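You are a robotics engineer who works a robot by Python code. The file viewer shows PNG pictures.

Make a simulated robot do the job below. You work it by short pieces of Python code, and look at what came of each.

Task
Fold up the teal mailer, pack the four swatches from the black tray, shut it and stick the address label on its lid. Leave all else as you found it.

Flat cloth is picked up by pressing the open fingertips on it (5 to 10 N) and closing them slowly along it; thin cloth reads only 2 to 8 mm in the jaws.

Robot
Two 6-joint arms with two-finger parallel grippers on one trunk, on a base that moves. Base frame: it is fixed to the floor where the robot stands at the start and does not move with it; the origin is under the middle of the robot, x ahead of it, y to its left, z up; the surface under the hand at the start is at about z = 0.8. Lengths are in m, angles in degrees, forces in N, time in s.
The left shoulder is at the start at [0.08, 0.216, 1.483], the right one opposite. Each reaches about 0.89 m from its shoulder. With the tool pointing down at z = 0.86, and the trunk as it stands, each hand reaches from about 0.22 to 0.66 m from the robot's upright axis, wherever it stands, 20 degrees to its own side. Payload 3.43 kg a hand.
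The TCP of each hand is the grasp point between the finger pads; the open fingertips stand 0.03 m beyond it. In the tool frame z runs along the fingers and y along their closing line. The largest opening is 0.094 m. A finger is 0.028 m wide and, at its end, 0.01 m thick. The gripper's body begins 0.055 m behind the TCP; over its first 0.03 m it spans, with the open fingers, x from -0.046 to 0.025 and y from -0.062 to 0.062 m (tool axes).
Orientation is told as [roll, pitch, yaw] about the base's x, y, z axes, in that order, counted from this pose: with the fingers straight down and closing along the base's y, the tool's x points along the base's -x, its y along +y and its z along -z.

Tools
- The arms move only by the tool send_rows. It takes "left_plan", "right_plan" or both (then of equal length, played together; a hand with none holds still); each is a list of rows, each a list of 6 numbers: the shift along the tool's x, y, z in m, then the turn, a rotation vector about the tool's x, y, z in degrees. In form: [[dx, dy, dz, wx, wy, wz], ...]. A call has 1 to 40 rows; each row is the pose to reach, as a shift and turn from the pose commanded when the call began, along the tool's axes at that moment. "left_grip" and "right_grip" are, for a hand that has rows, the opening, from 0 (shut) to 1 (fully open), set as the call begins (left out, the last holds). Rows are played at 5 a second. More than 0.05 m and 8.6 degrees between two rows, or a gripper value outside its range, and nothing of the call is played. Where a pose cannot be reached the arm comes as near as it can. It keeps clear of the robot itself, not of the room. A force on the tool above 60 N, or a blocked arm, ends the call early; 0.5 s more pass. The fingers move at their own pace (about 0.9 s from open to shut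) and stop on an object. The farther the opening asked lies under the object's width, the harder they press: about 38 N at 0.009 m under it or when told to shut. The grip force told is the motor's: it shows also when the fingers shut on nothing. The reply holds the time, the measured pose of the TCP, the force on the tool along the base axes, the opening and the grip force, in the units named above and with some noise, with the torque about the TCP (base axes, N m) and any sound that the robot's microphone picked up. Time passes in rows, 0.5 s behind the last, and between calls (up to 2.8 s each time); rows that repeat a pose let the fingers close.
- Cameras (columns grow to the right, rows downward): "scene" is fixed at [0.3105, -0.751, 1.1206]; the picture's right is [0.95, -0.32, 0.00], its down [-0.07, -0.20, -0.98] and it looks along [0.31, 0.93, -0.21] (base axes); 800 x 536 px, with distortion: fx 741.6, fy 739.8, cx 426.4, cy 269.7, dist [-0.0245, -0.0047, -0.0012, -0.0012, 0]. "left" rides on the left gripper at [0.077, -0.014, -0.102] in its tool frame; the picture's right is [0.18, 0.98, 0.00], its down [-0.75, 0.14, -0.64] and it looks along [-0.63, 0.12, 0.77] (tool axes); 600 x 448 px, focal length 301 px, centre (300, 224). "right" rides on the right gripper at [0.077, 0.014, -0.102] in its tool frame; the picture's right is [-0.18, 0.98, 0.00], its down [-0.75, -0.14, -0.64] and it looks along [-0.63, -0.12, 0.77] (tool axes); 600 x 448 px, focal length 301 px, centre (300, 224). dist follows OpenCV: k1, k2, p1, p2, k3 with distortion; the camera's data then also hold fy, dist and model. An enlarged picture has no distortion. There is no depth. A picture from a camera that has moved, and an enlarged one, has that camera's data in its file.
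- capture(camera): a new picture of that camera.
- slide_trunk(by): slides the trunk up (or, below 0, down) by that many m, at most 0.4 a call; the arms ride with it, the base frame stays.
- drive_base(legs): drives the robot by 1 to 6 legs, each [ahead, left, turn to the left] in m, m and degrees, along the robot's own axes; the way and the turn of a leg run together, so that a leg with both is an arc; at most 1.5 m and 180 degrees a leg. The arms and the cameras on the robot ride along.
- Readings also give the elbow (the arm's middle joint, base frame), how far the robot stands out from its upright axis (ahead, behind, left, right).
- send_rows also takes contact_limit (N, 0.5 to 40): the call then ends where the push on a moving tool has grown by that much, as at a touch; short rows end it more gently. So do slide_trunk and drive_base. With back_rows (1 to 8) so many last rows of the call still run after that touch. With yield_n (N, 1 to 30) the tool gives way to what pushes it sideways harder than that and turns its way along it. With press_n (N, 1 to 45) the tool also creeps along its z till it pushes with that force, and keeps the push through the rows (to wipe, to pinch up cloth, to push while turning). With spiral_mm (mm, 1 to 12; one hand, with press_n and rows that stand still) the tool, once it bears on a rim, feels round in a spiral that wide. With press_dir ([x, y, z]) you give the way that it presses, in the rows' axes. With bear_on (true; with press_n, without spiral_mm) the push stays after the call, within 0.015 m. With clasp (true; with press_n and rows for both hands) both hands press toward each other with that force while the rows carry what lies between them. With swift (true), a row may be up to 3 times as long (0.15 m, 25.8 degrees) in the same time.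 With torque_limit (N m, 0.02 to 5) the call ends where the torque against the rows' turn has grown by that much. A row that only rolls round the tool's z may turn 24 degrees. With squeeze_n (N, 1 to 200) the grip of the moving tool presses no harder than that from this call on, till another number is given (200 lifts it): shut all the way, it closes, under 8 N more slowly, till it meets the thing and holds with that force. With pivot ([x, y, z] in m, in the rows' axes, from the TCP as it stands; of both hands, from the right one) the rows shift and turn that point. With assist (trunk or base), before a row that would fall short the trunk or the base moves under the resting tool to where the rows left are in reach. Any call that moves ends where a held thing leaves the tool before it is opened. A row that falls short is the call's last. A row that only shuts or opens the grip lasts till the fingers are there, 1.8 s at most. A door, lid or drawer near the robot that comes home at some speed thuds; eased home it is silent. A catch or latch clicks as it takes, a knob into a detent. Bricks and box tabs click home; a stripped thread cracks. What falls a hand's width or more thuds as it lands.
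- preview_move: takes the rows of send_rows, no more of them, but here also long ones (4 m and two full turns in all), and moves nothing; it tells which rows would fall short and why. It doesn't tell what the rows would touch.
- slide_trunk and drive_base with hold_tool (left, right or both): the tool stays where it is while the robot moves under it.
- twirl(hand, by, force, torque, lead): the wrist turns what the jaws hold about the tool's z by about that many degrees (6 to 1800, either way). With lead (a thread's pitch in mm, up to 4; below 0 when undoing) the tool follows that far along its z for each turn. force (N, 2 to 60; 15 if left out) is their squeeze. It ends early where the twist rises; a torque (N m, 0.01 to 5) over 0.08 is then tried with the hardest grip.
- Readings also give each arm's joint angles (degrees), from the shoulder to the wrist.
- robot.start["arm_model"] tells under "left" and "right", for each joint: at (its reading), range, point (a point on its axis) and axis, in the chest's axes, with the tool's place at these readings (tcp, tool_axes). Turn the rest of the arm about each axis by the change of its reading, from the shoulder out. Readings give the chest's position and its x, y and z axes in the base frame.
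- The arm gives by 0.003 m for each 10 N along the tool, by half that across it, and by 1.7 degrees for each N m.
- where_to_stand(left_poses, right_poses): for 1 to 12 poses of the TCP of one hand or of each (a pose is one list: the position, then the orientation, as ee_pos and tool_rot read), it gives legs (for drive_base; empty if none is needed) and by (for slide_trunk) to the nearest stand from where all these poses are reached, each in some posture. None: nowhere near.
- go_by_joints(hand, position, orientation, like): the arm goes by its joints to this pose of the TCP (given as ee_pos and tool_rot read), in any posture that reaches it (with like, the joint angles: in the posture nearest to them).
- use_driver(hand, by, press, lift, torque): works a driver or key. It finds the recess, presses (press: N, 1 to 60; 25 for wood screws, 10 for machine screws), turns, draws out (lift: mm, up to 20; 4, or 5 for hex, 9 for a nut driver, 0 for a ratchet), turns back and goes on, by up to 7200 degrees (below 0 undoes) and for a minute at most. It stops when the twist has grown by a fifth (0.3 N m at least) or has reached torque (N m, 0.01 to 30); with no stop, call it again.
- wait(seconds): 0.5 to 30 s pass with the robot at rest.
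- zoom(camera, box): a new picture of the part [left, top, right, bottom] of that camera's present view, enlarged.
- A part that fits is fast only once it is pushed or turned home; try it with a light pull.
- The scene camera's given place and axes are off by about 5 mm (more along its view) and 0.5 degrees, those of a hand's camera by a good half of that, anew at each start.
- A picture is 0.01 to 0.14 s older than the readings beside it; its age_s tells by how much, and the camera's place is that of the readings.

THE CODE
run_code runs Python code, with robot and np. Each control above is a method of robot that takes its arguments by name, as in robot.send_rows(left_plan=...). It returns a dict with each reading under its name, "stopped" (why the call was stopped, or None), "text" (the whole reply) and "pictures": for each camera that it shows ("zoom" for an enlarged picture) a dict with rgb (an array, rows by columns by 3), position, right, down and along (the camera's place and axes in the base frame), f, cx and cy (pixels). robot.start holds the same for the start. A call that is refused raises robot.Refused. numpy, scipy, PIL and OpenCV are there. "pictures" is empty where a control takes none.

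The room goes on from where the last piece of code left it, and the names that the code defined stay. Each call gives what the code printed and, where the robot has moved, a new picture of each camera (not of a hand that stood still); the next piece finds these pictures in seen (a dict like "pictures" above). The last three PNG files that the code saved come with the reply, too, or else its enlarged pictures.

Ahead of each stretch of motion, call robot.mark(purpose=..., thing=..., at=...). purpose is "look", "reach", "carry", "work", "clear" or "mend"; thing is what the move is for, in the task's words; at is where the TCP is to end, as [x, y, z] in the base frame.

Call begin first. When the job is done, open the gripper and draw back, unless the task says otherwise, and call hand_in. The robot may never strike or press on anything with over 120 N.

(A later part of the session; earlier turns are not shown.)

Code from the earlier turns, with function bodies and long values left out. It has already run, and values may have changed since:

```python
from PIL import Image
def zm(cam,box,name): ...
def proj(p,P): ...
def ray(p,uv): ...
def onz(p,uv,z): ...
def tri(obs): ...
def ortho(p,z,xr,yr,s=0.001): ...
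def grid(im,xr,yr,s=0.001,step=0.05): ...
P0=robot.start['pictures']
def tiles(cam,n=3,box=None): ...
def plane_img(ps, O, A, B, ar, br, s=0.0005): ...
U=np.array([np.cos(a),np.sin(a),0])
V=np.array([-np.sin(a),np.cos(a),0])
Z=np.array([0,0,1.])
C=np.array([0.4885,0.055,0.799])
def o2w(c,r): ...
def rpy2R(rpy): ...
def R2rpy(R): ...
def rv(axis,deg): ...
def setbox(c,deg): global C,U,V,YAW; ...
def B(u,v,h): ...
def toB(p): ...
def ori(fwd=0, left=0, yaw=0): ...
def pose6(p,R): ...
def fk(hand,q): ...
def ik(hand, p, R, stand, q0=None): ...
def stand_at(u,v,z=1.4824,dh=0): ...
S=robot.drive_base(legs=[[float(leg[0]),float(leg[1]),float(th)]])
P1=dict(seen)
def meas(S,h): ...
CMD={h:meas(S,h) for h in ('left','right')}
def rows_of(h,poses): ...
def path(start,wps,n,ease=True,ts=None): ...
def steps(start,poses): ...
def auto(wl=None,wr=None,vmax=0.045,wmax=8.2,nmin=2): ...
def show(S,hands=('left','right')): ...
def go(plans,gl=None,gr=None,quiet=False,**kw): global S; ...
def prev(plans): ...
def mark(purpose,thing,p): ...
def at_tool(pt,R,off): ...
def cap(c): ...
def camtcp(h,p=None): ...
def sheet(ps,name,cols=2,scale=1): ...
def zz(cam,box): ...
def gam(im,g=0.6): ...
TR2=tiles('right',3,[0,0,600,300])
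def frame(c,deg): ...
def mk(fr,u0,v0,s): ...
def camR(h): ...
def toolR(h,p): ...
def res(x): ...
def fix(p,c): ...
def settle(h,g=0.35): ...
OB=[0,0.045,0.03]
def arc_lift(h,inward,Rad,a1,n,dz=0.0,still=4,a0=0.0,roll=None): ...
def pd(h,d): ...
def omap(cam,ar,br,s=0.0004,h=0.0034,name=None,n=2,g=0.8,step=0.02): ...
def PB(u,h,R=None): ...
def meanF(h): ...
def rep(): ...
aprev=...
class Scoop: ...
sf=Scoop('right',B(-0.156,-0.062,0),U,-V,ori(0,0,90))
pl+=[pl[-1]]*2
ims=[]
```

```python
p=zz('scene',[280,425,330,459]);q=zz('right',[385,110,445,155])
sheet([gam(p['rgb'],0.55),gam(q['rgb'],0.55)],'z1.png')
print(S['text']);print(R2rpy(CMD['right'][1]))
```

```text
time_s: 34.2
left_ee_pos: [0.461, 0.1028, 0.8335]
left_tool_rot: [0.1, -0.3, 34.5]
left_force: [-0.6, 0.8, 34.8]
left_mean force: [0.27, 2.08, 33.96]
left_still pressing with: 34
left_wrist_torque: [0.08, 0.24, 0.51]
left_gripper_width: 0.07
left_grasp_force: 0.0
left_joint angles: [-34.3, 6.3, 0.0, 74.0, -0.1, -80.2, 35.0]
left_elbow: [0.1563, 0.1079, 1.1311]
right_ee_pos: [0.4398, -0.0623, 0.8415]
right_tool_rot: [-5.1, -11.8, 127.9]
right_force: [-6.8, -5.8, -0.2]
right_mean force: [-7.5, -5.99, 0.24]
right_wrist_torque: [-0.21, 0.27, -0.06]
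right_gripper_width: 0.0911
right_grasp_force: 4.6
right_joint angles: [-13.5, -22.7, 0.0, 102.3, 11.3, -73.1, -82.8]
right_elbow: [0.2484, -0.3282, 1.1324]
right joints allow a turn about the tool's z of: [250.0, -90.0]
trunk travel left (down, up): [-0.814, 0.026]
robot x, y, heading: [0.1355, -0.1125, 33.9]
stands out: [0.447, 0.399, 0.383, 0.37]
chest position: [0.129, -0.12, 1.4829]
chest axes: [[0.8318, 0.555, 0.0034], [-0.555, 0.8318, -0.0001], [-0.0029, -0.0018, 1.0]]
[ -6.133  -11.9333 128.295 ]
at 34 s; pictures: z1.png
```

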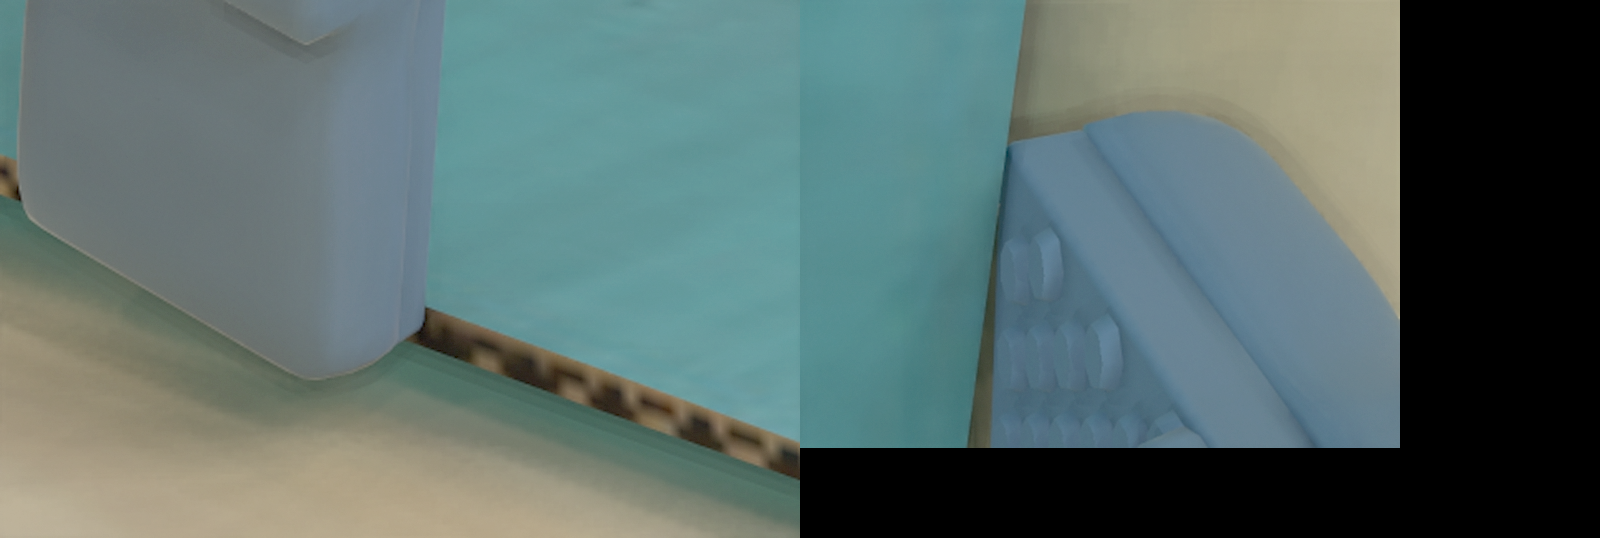

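```python
pr=fix(cap('right'),'right');ps=fix(cap('scene'),'scene')
r0=fix(P0['right'],'right');r1=fix(P1['right'],'right');r2=fix(TR2[0],'right')
print('front edge',[toB(onz(pr,e,0.8)) for e in [(596,75),(560,125),(516,188)]],[toB(onz(r0,e,0.8)) for e in [(114,78),(185,0)]],[toB(onz(ps,e,0.8)) for e in [(2,308),(160,423),(310,528)]])
print('right edge',[toB(onz(r0,e,0.8)) for e in [(114,78),(305,268)]],[toB(onz(r1,e,0.8)) for e in [(8,0),(112,220)]])
ST=(0.1305,-0.117,33.75,1.482)
print('robot',toB([ST[0],ST[1],0.8]),YAW)
for h,p,R in [('right',)+at_tool(B(-0.235,-0.06,-0.008),ori(18,0,90),OB),('right',)+at_tool(B(-0.265,-0.06,-0.008),ori(18,0,90),OB),('left',B(-0.08,0.056,0.033),ori()),('left',B(-0.16,0.03,0.07),ori(0,0,-90)),('left',B(-0.18,0.03,0.07),ori(20,0,-90))]:
    q,e,el=ik(h,p,R,ST);print(h,toB(p),q.round(0),round(e,1),el.round(2))
Image.fromarray(grid(plane_img(pr,C,U,V,(-0.35,0),(-0.2,0.2),0.0005),(-0.35,0),(-0.2,0.2),0.0005,0.02)).save('o_r.png')
```

```text
front edge [array([-0.2268, -0.0856,  0.    ]), array([-0.2245, -0.0636,  0.    ]), array([-0.2211, -0.0241,  0.    ])] [array([-0.2794, -0.324 ,  0.    ]), array([-0.2613, -0.2246,  0.    ])] [array([-0.0701,  0.7223,  0.    ]), array([-0.1971,  0.0984,  0.    ]), array([-0.2499, -0.1729,  0.    ])]
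right edge [array([-0.2794, -0.324 ,  0.    ]), array([ 0.0372, -0.3894,  0.    ])] [array([-0.0237, -0.3639,  0.    ]), array([ 0.2014, -0.4228,  0.    ])]
robot [-0.3969  0.0692  0.    ] 35.522183869968146
right [-0.2015 -0.06    0.0344] [-58. -36.   0. 107. -17. -62. -27.] 0.0 [ 0.32 -0.43  1.17]
right [-0.2315 -0.06    0.0344] [-74. -38.   0. 108. -19. -65. -11.] 0.0 [ 0.37 -0.44  1.17]
left [-0.08   0.056  0.033] [-43.  -4.   0.  86.   0. -82.  44.] 0.0 [0.09 0.1  1.12]
left [-0.16  0.03  0.07] [-57.  -9.   0.  98.   0. -89. -31.] 0.0 [0.06 0.12 1.12]
left [-0.18  0.03  0.07] [-75. -14.   0. 100. -20. -82. -11.] 0.0 [0.04 0.14 1.12]
at 34 s; pictures: o_r.png
```

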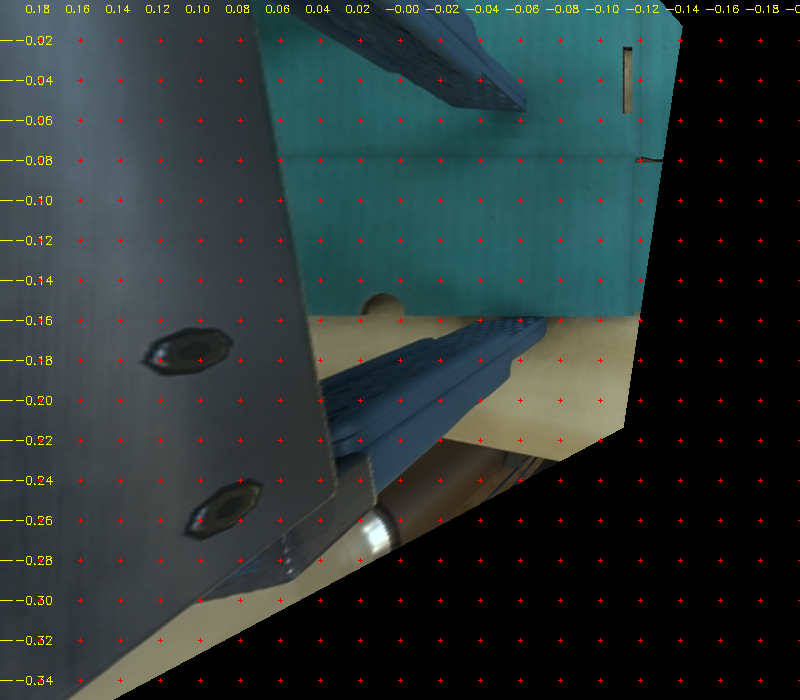

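```python
SH=0.088
pl_,Rl_=CMD['left']
Lp=[(pl_+Z*0.003,Rl_),(pl_+Z*0.006,Rl_),(pl_+Z*0.006,Rl_)]
Lp+=path(Lp[-1],[(pl_+Z*0.006-U*(SH+0.003),Rl_)],8);Lp+=[Lp[-1]]
Rp=[sf.P(-0.003,0.012,6,12,0),sf.P(-0.015,0.014,8,11,0)]
Rp+=path(Rp[-1],[sf.P(-SH-0.010,0.016,15,10),sf.P(-SH-0.016,0.006,16,10)],8);Rp+=[Rp[-1]]*2
pl={'left':Lp,'right':Rp};prev(pl)
```

```text
every row is in reach
at 34 s; pictures: scene
```

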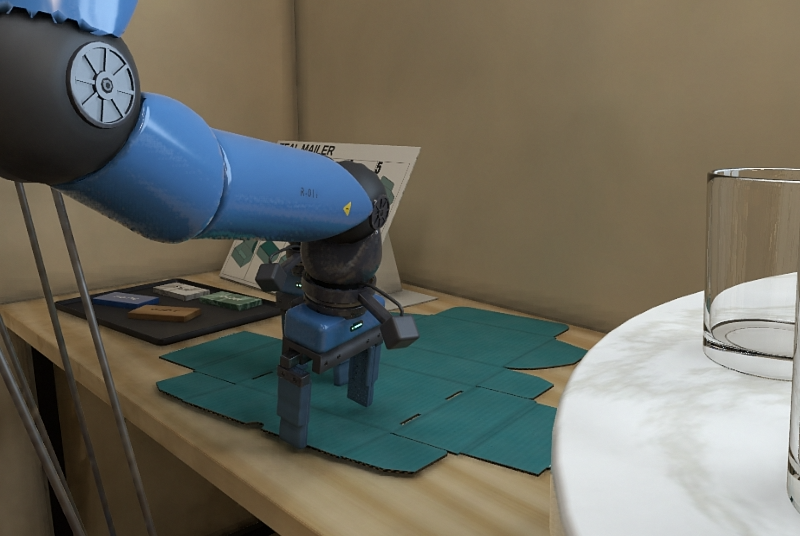

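```python
mark('carry','teal mailer, front wall over the desk edge',Lp[-1][0])
go(pl)
omap('right',(-0.3,0.05),(-0.2,0.1));omap('left',(-0.2,0.12),(-0.2,0.3))
```

```text
left tcp [-0.0891  0.0553  0.0321] cmd [-0.0939  0.057   0.0391] dR 0.6 F [ 5.6  0.9 19. ] T [ 0.21 -0.02 -0.05] w 0.0699 g 0.0
right tcp [-0.2241 -0.0656  0.0464] cmd [-0.2242 -0.067   0.0445] dR 0.4 F [-0.4  1.   0.1] T [0.03 0.03 0.  ] w 0.0903 g 0.1
t 37.7 stopped: None ["left joints allow a turn about the tool's z of: [210.0, -120.0]", "right joints allow a turn about the tool's z of: [90.0, -130.0]"]
at 38 s; pictures: scene, right, left, o_right.png, o_left.png
```

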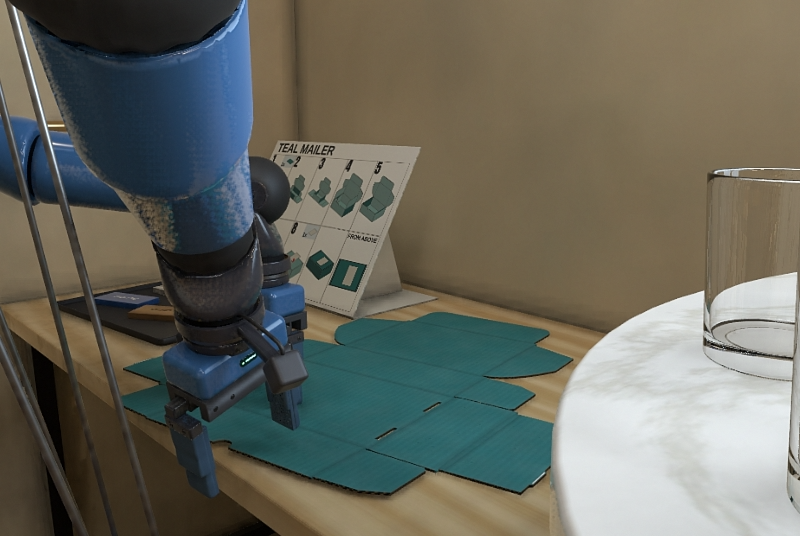

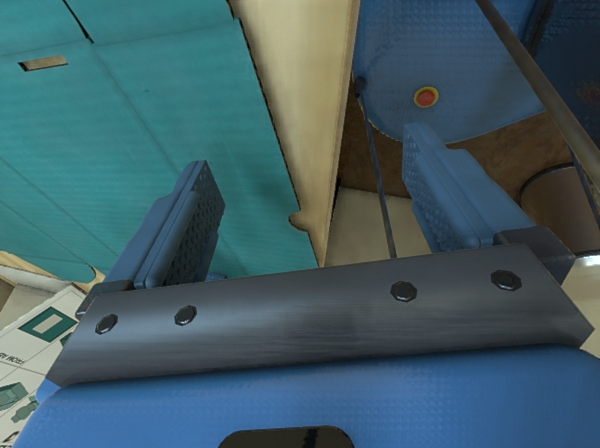

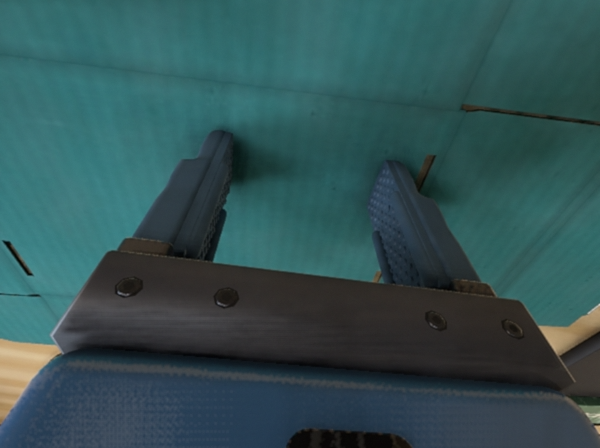

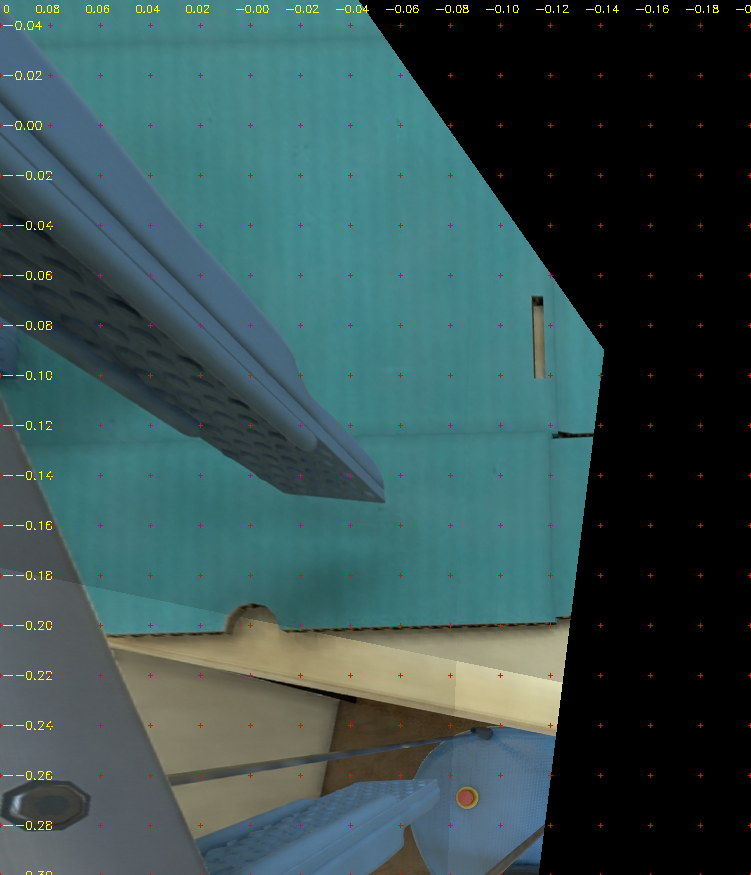

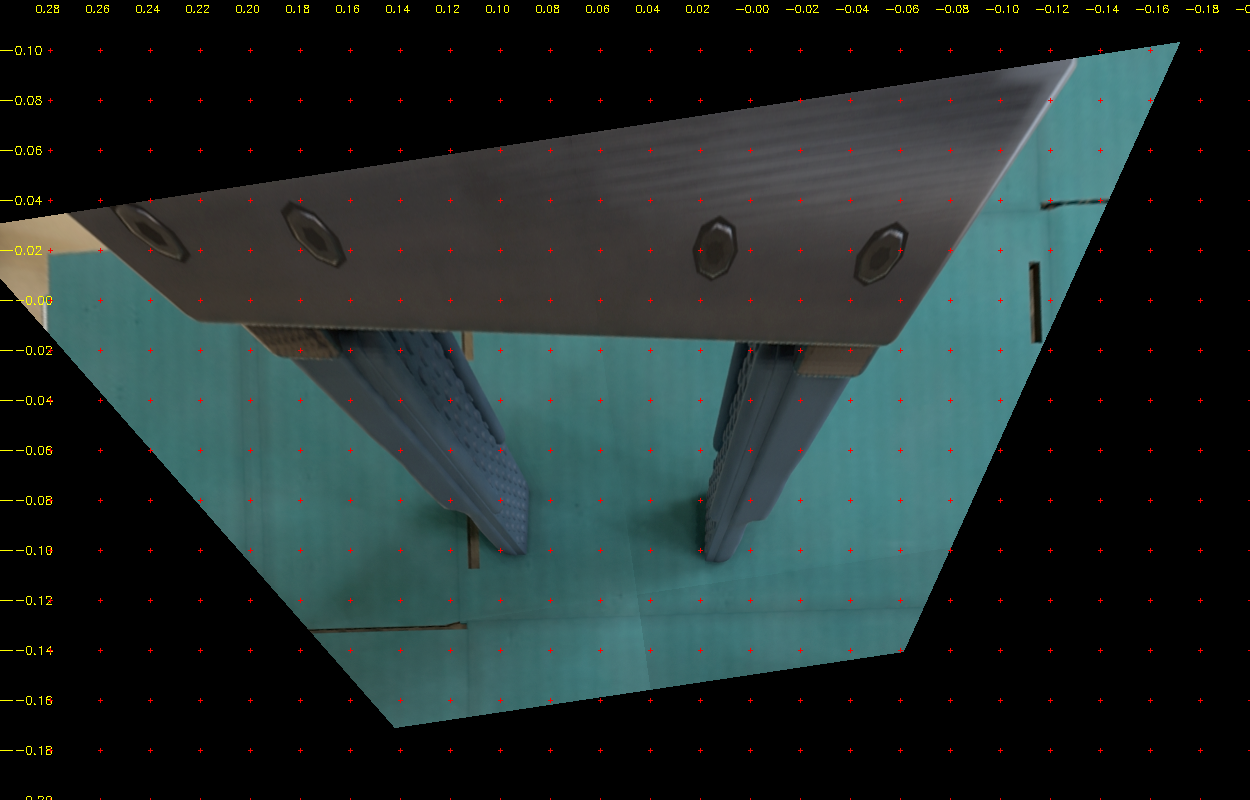

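```python
setbox(B(-0.0463,-0.0015,0),YAW+1.35)
RL=ori()
pl_,Rl_=CMD['left'];print(toB(pl_))
mark('mend','teal mailer, front wall over the desk edge',B(-0.012,0.05,0.033))
go({'left':path(CMD['left'],[(pl_+Z*0.008,Rl_),(B(0.025,0.05,0.046),RL),(B(0.038,0.05,0.036),RL)],5)});settle('left',0.8)
p0,Rl_=CMD['left']
Lp=[(p0,Rl_)]*4+path((p0,Rl_),[(p0-U*0.055,Rl_)],7)+[(p0-U*0.051,Rl_)]*2
go({'left':Lp},press_n=36,bear_on=True)
omap('right',(-0.25,0.1),(-0.2,0.1));omap('left',(-0.15,0.15),(-0.2,0.3))
```

```text
[-0.0462  0.0596  0.0391]
left tcp [0.0354 0.0501 0.032 ] cmd [0.038 0.05  0.036] dR 0.4 F [-10.6   0.2  29. ] T [0.04 0.06 0.08] w 0.0699 g 0.1
t 39.1 stopped: None ["left joints allow a turn about the tool's z of: [210.0, -130.0]"]
left tcp [0.0233 0.0472 0.0324] cmd [0.0233 0.0472 0.0324] dR 0.0 F [-0.9 -0.7  0.8] T [-0.04 -0.03 -0.02] w 0.07 g 0.0
t 41.3 stopped: stopped in row 9 (left hand): the force on the tool passed its limit at 87 N (the readings are from after the stop); the commanded pose is now the measured one ["left joints allow a turn about the tool's z of: [210.0, -130.0]", 'stops so far: 1, the hardest at 87 N', 'stopped in row 9 (left hand): the force on the tool passed its limit at 87 N (the readings are from after the stop); the commanded pose is now the measured one']
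at 41 s; hardest force stop 87 N; pictures: scene, left, o_right.png, o_left.png
```

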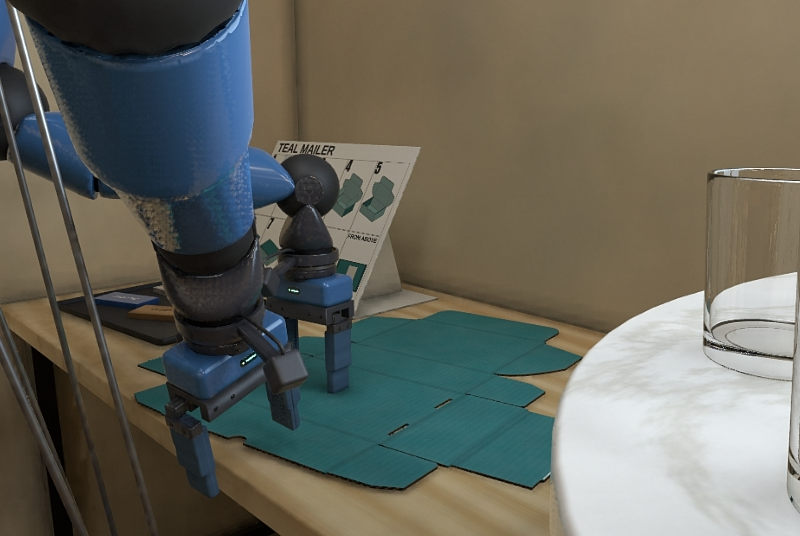

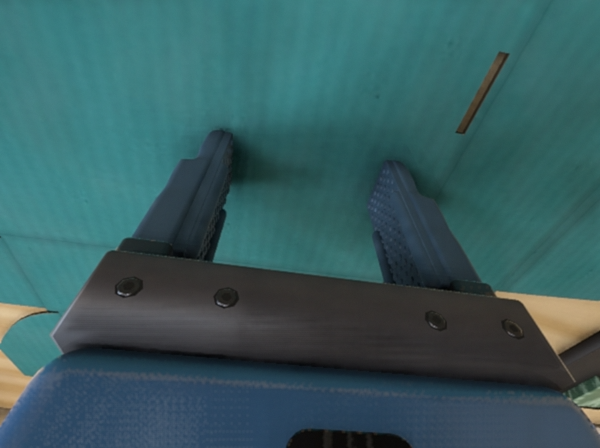

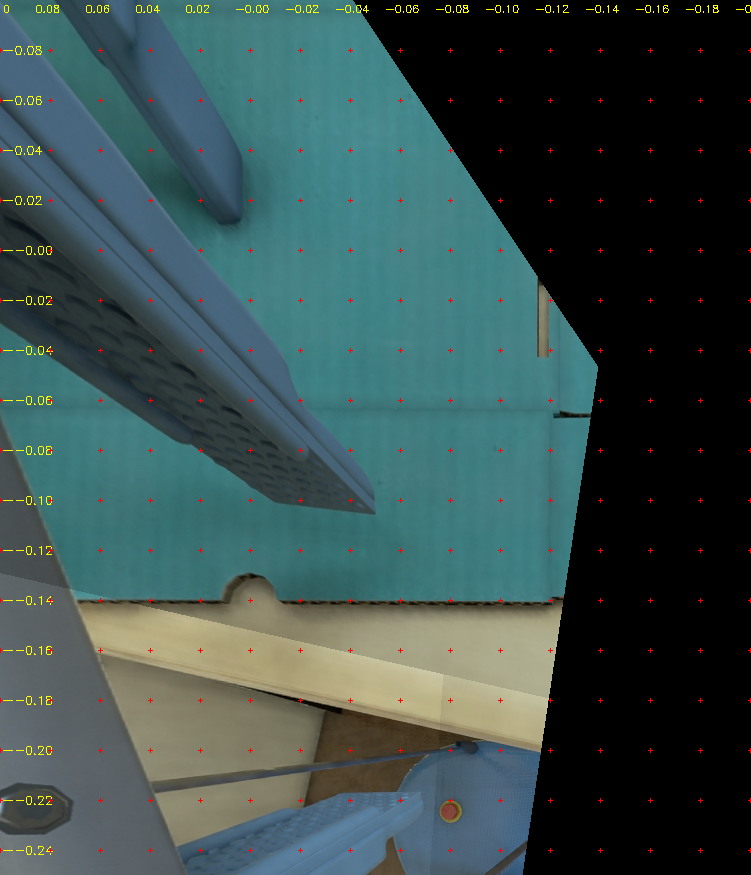

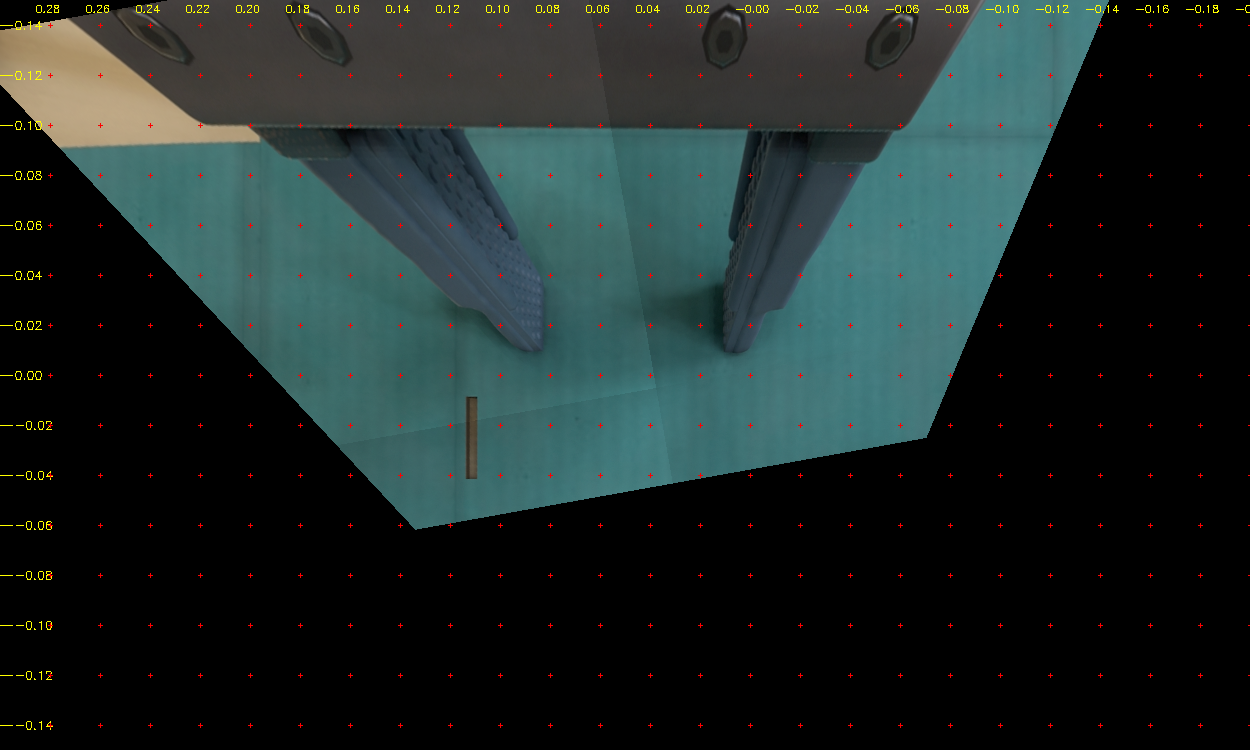

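```python
setbox(B(0.0158,-0.003,0),YAW-0.2)
CMD['left']=((meas(S,'left')[0]+camtcp('left'))/2,meas(S,'left')[1])
p0,Rl_=CMD['left'];print(toB(p0))
z0=p0.copy();z0[2]=0.8268
Lp=[((p0+z0)/2,Rl_),(z0,Rl_)]+path((z0,Rl_),[(z0-U*0.118,Rl_)],11)
Lp+=[(Lp[-1][0]+U*0.003+Z*0.006,Rl_),(Lp[-1][0]+U*0.004+Z*0.013,Rl_)]
prev({'left':Lp})
mark('mend','teal mailer, front wall over the desk edge',Lp[-1][0])
go({'left':Lp});print(settle('left',0.7))
omap('right',(-0.27,0.05),(-0.2,0.1));omap('left',(-0.2,0.1),(-0.2,0.3))
```

```text
[0.0071 0.0499 0.033 ]
every row is in reach
left tcp [-0.0426  0.0465  0.034 ] cmd [-0.0426  0.0465  0.034 ] dR 0.0 F [-1.6 -0.3  0.4] T [0.02 0.03 0.  ] w 0.07 g 0.1
t 43.5 stopped: stopped in row 9 (left hand): the force on the tool passed its limit at 80 N (the readings are from after the stop); the commanded pose is now the measured one ["left joints allow a turn about the tool's z of: [220.0, -120.0]", 'stops so far: 2, the hardest at 87 N', 'stopped in row 9 (left hand): the force on the tool passed its limit at 80 N (the readings are from after the stop); the commanded pose is now the measured one']
[-0.0431  0.0466  0.0338]
at 43 s; hardest force stop 80 N; pictures: scene, left, o_right.png, o_left.png
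```

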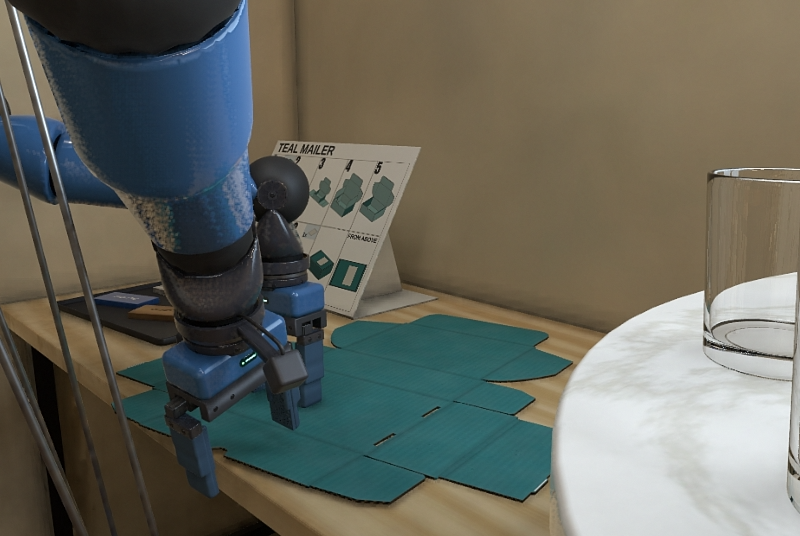

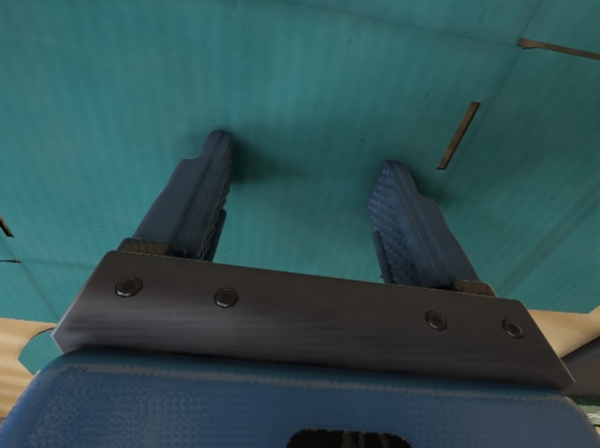

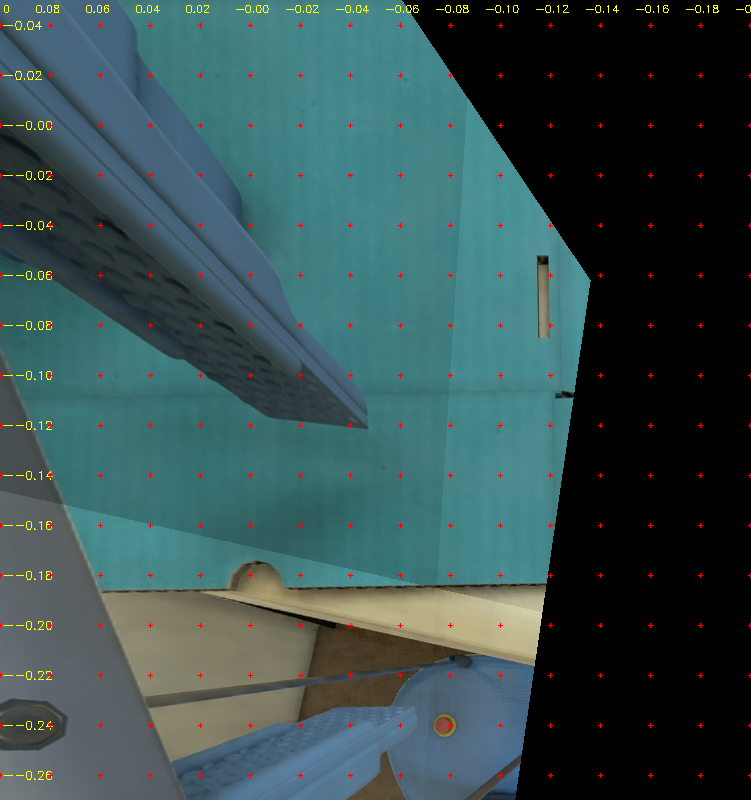

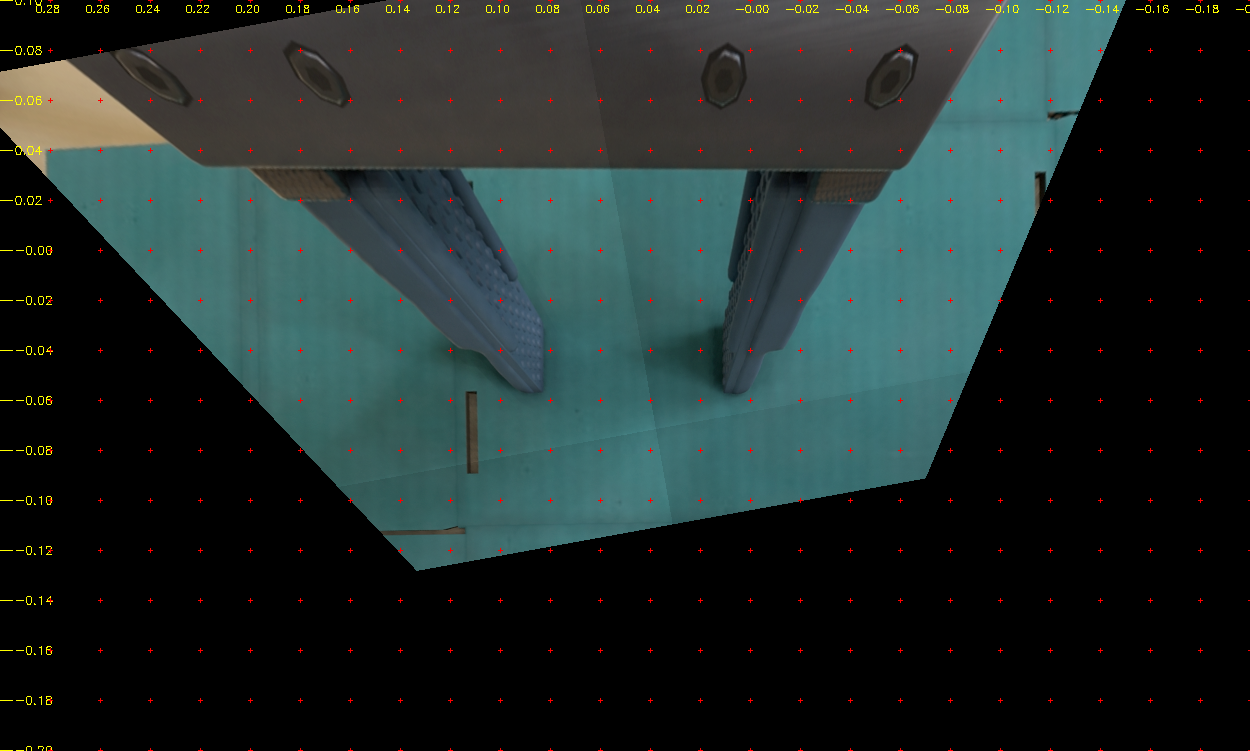

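```python
setbox(B(-0.0293,-0.0025,0),YAW+0.95)
pr=fix(cap('right'),'right');print('desk edge',[toB(onz(fix(cap('scene'),'scene'),e,0.8)) for e in [(2,308),(160,423),(310,528)]])
sl=Scoop('left',B(-0.156,0.095,0),U,V,ori(0,0,-90));print(sl.off)
RH=ori(0,0,90)
WL=[(B(-0.02,0.06,0.06),ori(0,0,-8)),(B(-0.10,0.105,0.075),ori(8,-4,-60)),sl.P(-0.012,0.018,15,8),sl.P(-0.009,-0.008,16,8)]
WR=[(B(-0.17,-0.06,0.07),ori(13,6,90)),(B(-0.04,-0.05,0.07),RH),(B(0.025,-0.025,0.043),RH)]
pl=auto(WL,WR);print(len(pl['left']));prev(pl)
print(ik('left',*WL[-1],ST))
```

```text
desk edge [array([0.0163, 0.7294, 0.    ]), array([-0.1334,  0.1106,  0.    ]), array([-0.1961, -0.1586,  0.    ])]
[-0.014 -0.045  0.03 ]
15
left hand would fall short: row 12, 13, 14, 15 (row 12: the arm would meet the robot's body; short by 0.009 m and 7.0 degrees; no clear posture reaches the last pose from here; it does with the base -0.071 m ahead and 0.071 to the left; it does with the tool turned by [-9.0, 12.0, -2.0] degrees about the base axes; with assist the robot looks for a place from which the rows are in reach)
(array([-68.3812, -25.0716,   0.    , 101.2032, -13.9857, -64.0566, -14.0623]), np.float64(1.7645035746720576e-13), array([-0.0217,  0.1748,  1.1383]))
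at 43 s; pictures: scene
```

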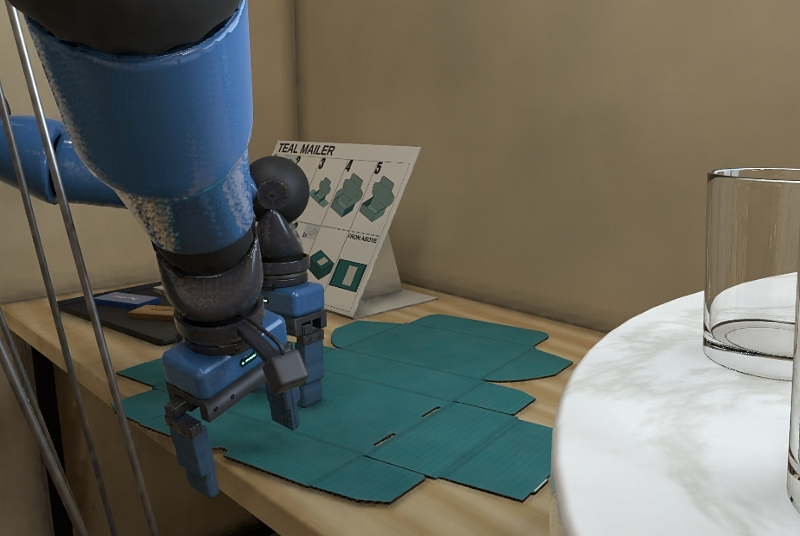

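```python
for t,rho in ((4,8),(8,8),(8,20),(12,20),(12,30),(16,30),(8,30),(16,40)):
    WL=[(B(-0.02,0.06,0.06),ori(0,0,-8)),(B(-0.10,0.105,0.075),ori(t/2,-rho/2,-60)),sl.P(-0.012,0.018,t,rho),sl.P(-0.009,-0.006,t,rho)]
    pl=auto(WL,WR);print(t,rho,end=' ');prev(pl)
```

```text
4 8 every row is in reach
8 8 every row is in reach
8 20 every row is in reach
12 20 every row is in reach
12 30 every row is in reach
16 30 every row is in reach
8 30 every row is in reach
16 40 every row is in reach
at 43 s; pictures: scene
```

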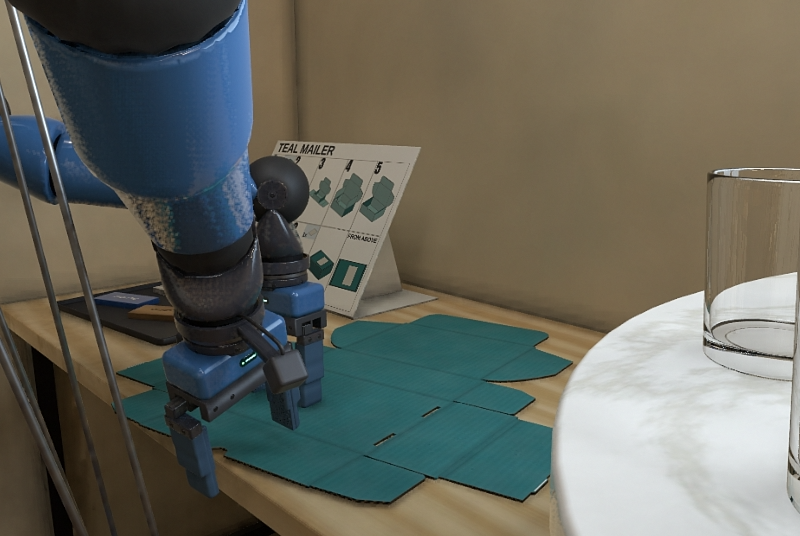

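```python
sl=Scoop('left',B(-0.156,0.094,0),U,V,ori(0,0,-90),0.092)
t,rho=16,29
WL=[(B(-0.02,0.06,0.06),ori(0,0,-8)),(B(-0.10,0.11,0.08),ori(t/2,-rho/2,-60)),sl.P(-0.011,0.022,t,rho),sl.P(-0.006,-0.004,t,rho)]
pl=auto(WL,WR);prev(pl)
mark('reach','front wall of the teal mailer, from below',WL[-1][0])
go(pl,gl=0.092,gr=0.06);settle('left',0.6);settle('right',0.6)
mark('work','hold the teal mailer down',B(0.025,-0.025,0.033))
go({'right':[CMD['right']]*7},press_n=30,bear_on=True)
ims=[];sl.rep()
```

```text
every row is in reach
left tcp [-0.1222  0.1059  0.0258] cmd [-0.1231  0.1068  0.0274] dR 0.2 F [0.1 0.2 0.3] T [ 0.03  0.   -0.01] w 0.0921 g 0.0
right tcp [ 0.026  -0.0237  0.0429] cmd [ 0.025 -0.025  0.043] dR 0.6 F [-0.2 -0.1 -1.4] T [-0.02  0.01 -0.02] w 0.0599 g 0.1
t 47.4 stopped: None ["left joints allow a turn about the tool's z of: [130.0, -40.0]", "right joints allow a turn about the tool's z of: [240.0, -100.0]", 'stops so far: 2, the hardest at 87 N']
right tcp [ 0.0246 -0.0233  0.0328] cmd [ 0.0246 -0.0233  0.0328] dR 0.0 F [-4.8 -3.3 30.3] T [-0.16  0.07 -0.02] w 0.0594 g 0.1
t 49.0 stopped: None ['left_mean force: [-0.06, -0.13, -0.03]', 'right_mean force: [-1.02, -2.89, 17.97]', "right joints allow a turn about the tool's z of: [240.0, -100.0]", 'stops so far: 2, the hardest at 87 N']
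corner in -0.0071 along -0.0013 h -0.0066 F [-0.13 -0.07 -0.03] g 0.0 t 49.0 None
at 49 s; pictures: scene, right, left, 266_zoom.png
```

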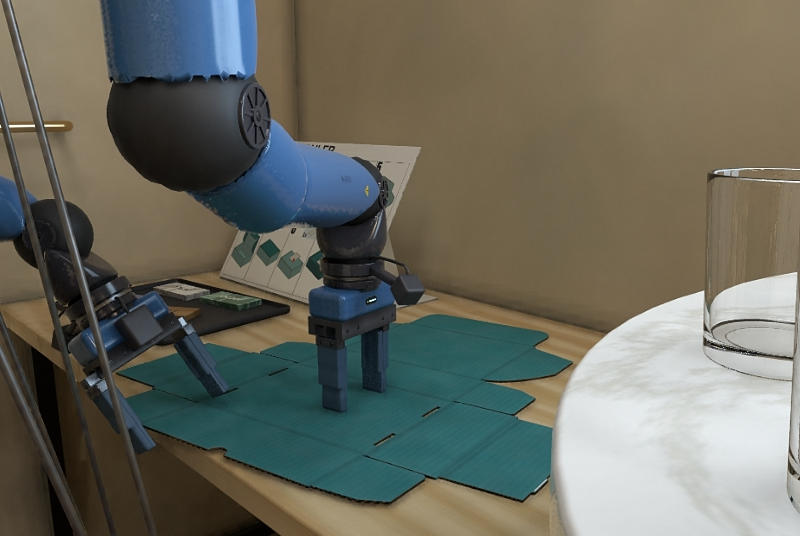

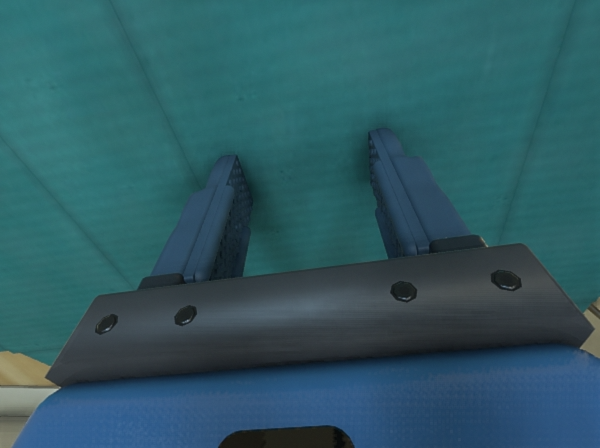

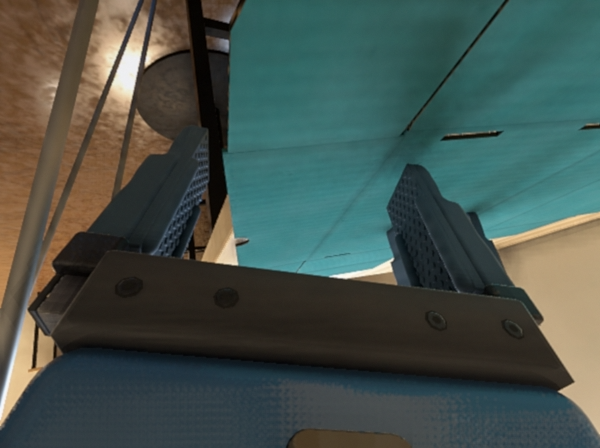

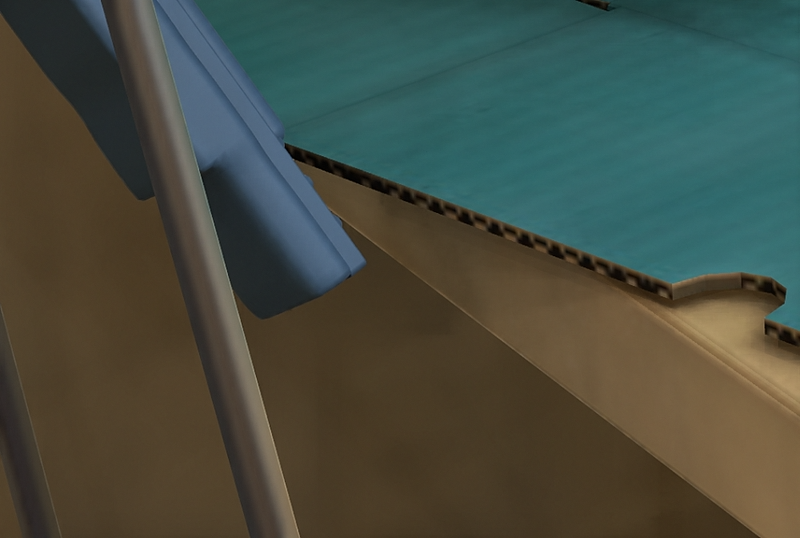

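```python
def AP(sc,th,pre,t=16,rho=29,Rad=0.077,dep=0.006):
    a=np.radians(th);return sc.P(Rad*(1-np.cos(a))+dep*np.tan(np.radians(t))+pre,Rad*np.sin(a)-dep,t,rho)
def crease(sc,th):
    f=meanF(sc.h);F=f[0]*U+f[1]*V+f[2]*Z;a=np.radians(th)
    return -(F@sc.n)*0.077*np.sin(a)-F[2]*0.077*np.cos(a)
mark('work','fold up the front wall of the teal mailer',AP(sl,60,0.006)[0])
ims=[]
pl=[AP(sl,0,-0.003),AP(sl,0,0.002),AP(sl,1,0.005)]+[AP(sl,a,0.0055+a*0.0001) for a in (5,10,16,23,30,30,30)]
go({'left':pl},quiet=True);sl.rep();print(crease(sl,28))
if meanF('left')[0]<-2:
    go({'left':[AP(sl,a,0.0085) for a in (37,44,44,44)]},quiet=True);sl.rep();print(crease(sl,42))
sheet(ims,'z1.png');show(S)
```

```text
corner in 0.0162 along 0.0033 h 0.0310 F [-7.3   2.38 -0.88] g 3.3 t 51.2 None
0.3237184943340701
corner in 0.0278 along 0.0031 h 0.0475 F [-5.95  1.95  0.45] g 2.3 t 52.1 None
0.28081221910051923
left tcp [-0.0891  0.1096  0.0789] cmd [-0.0853  0.1068  0.0789] dR 0.4 F [-6.2  1.8  0.8] T [ 0.06  0.13 -0.14] w 0.0926 g 2.3
right tcp [ 0.0262 -0.0224  0.0337] cmd [ 0.0246 -0.0233  0.0328] dR 0.5 F [-2.2 -2.4 30.4] T [-0.15  0.09 -0.34] w 0.0594 g 0.0
t 52.1 stopped: None ['left_mean force: [-5.9, -2.09, 0.45]', 'right_mean force: [0.45, -2.3, 29.6]', "left joints allow a turn about the tool's z of: [110.0, -230.0]", 'stops so far: 2, the hardest at 87 N']
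at 52 s; pictures: scene, left, z1.png
```

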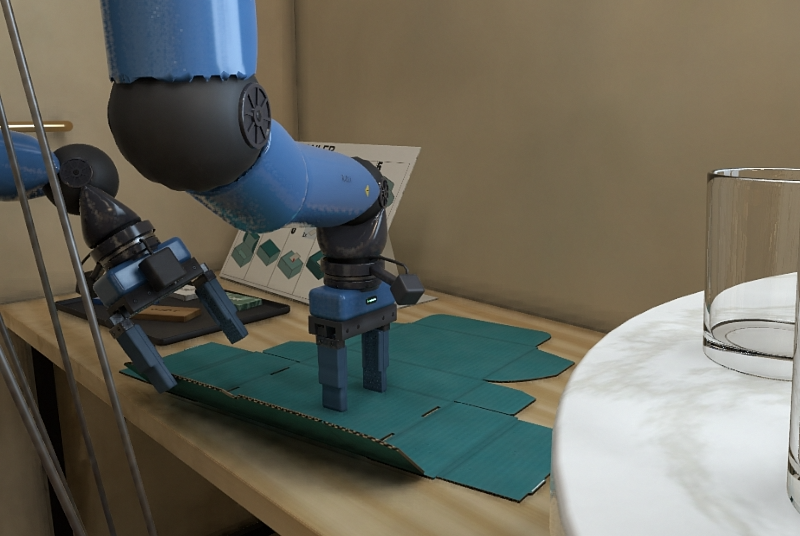

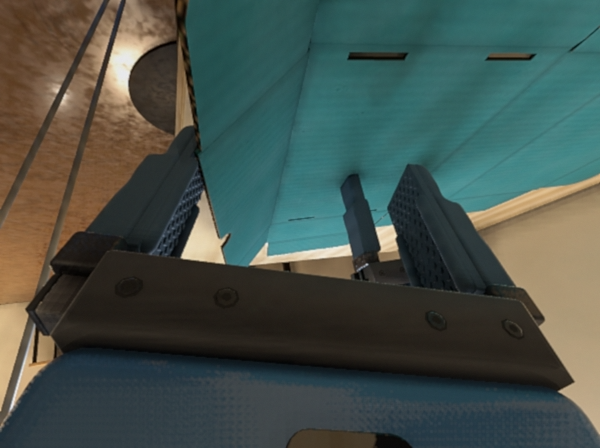

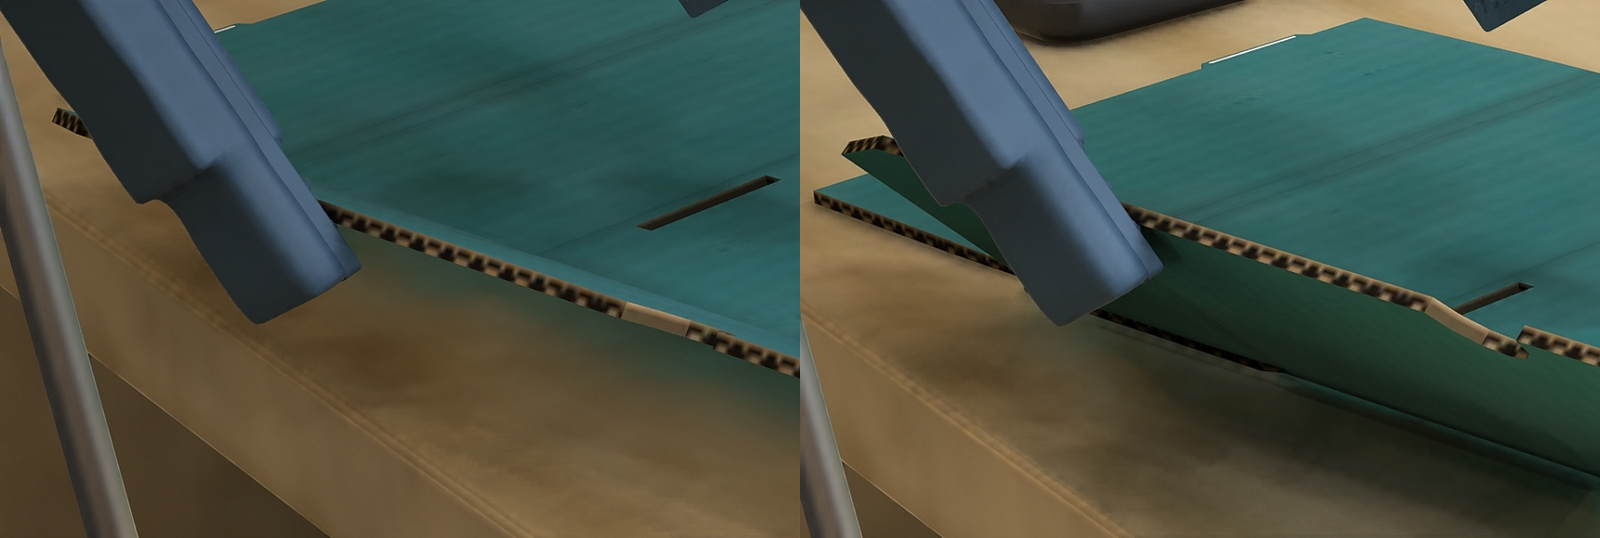

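```python
pl=[sl.P(d,h,16,29) for d,h in ((0.038,0.053),(0.046,0.058),(0.055,0.062),(0.064,0.065),(0.074,0.067),(0.084,0.068),(0.091,0.068),(0.092,0.068),(0.092,0.068))]
mark('work','fold up the front wall of the teal mailer',pl[-1][0])
ims=[]
go({'left':pl},quiet=True);sl.rep(False)
ims.append(zz('scene',[330,360,490,480]));pover=fix(ims[-1],'scene')
RP=ori(0,-8,-90)
tg=(B(-0.080,0.085,0.072),RP)
mark('reach','front wall of the teal mailer',tg[0])
go(auto([tg],None,wmax=6));settle('left')
ims.append(zz('scene',[330,360,490,480]));prest=fix(ims[-1],'scene')
sheet(ims,'z1.png')
```

```text
corner in 0.0882 along 0.0026 h 0.0682 F [-5.2  -0.03  0.3 ] g 2.2 t 54.0 None
left tcp [-0.0806  0.0878  0.073 ] cmd [-0.08   0.085  0.072] dR 0.4 F [ 0.3 -0.9 -0.4] T [-0.01 -0.02 -0.01] w 0.092 g 0.1
t 55.7 stopped: None ["left joints allow a turn about the tool's z of: [130.0, -210.0]", 'stops so far: 2, the hardest at 87 N']
at 56 s; pictures: scene, left, z1.png
```

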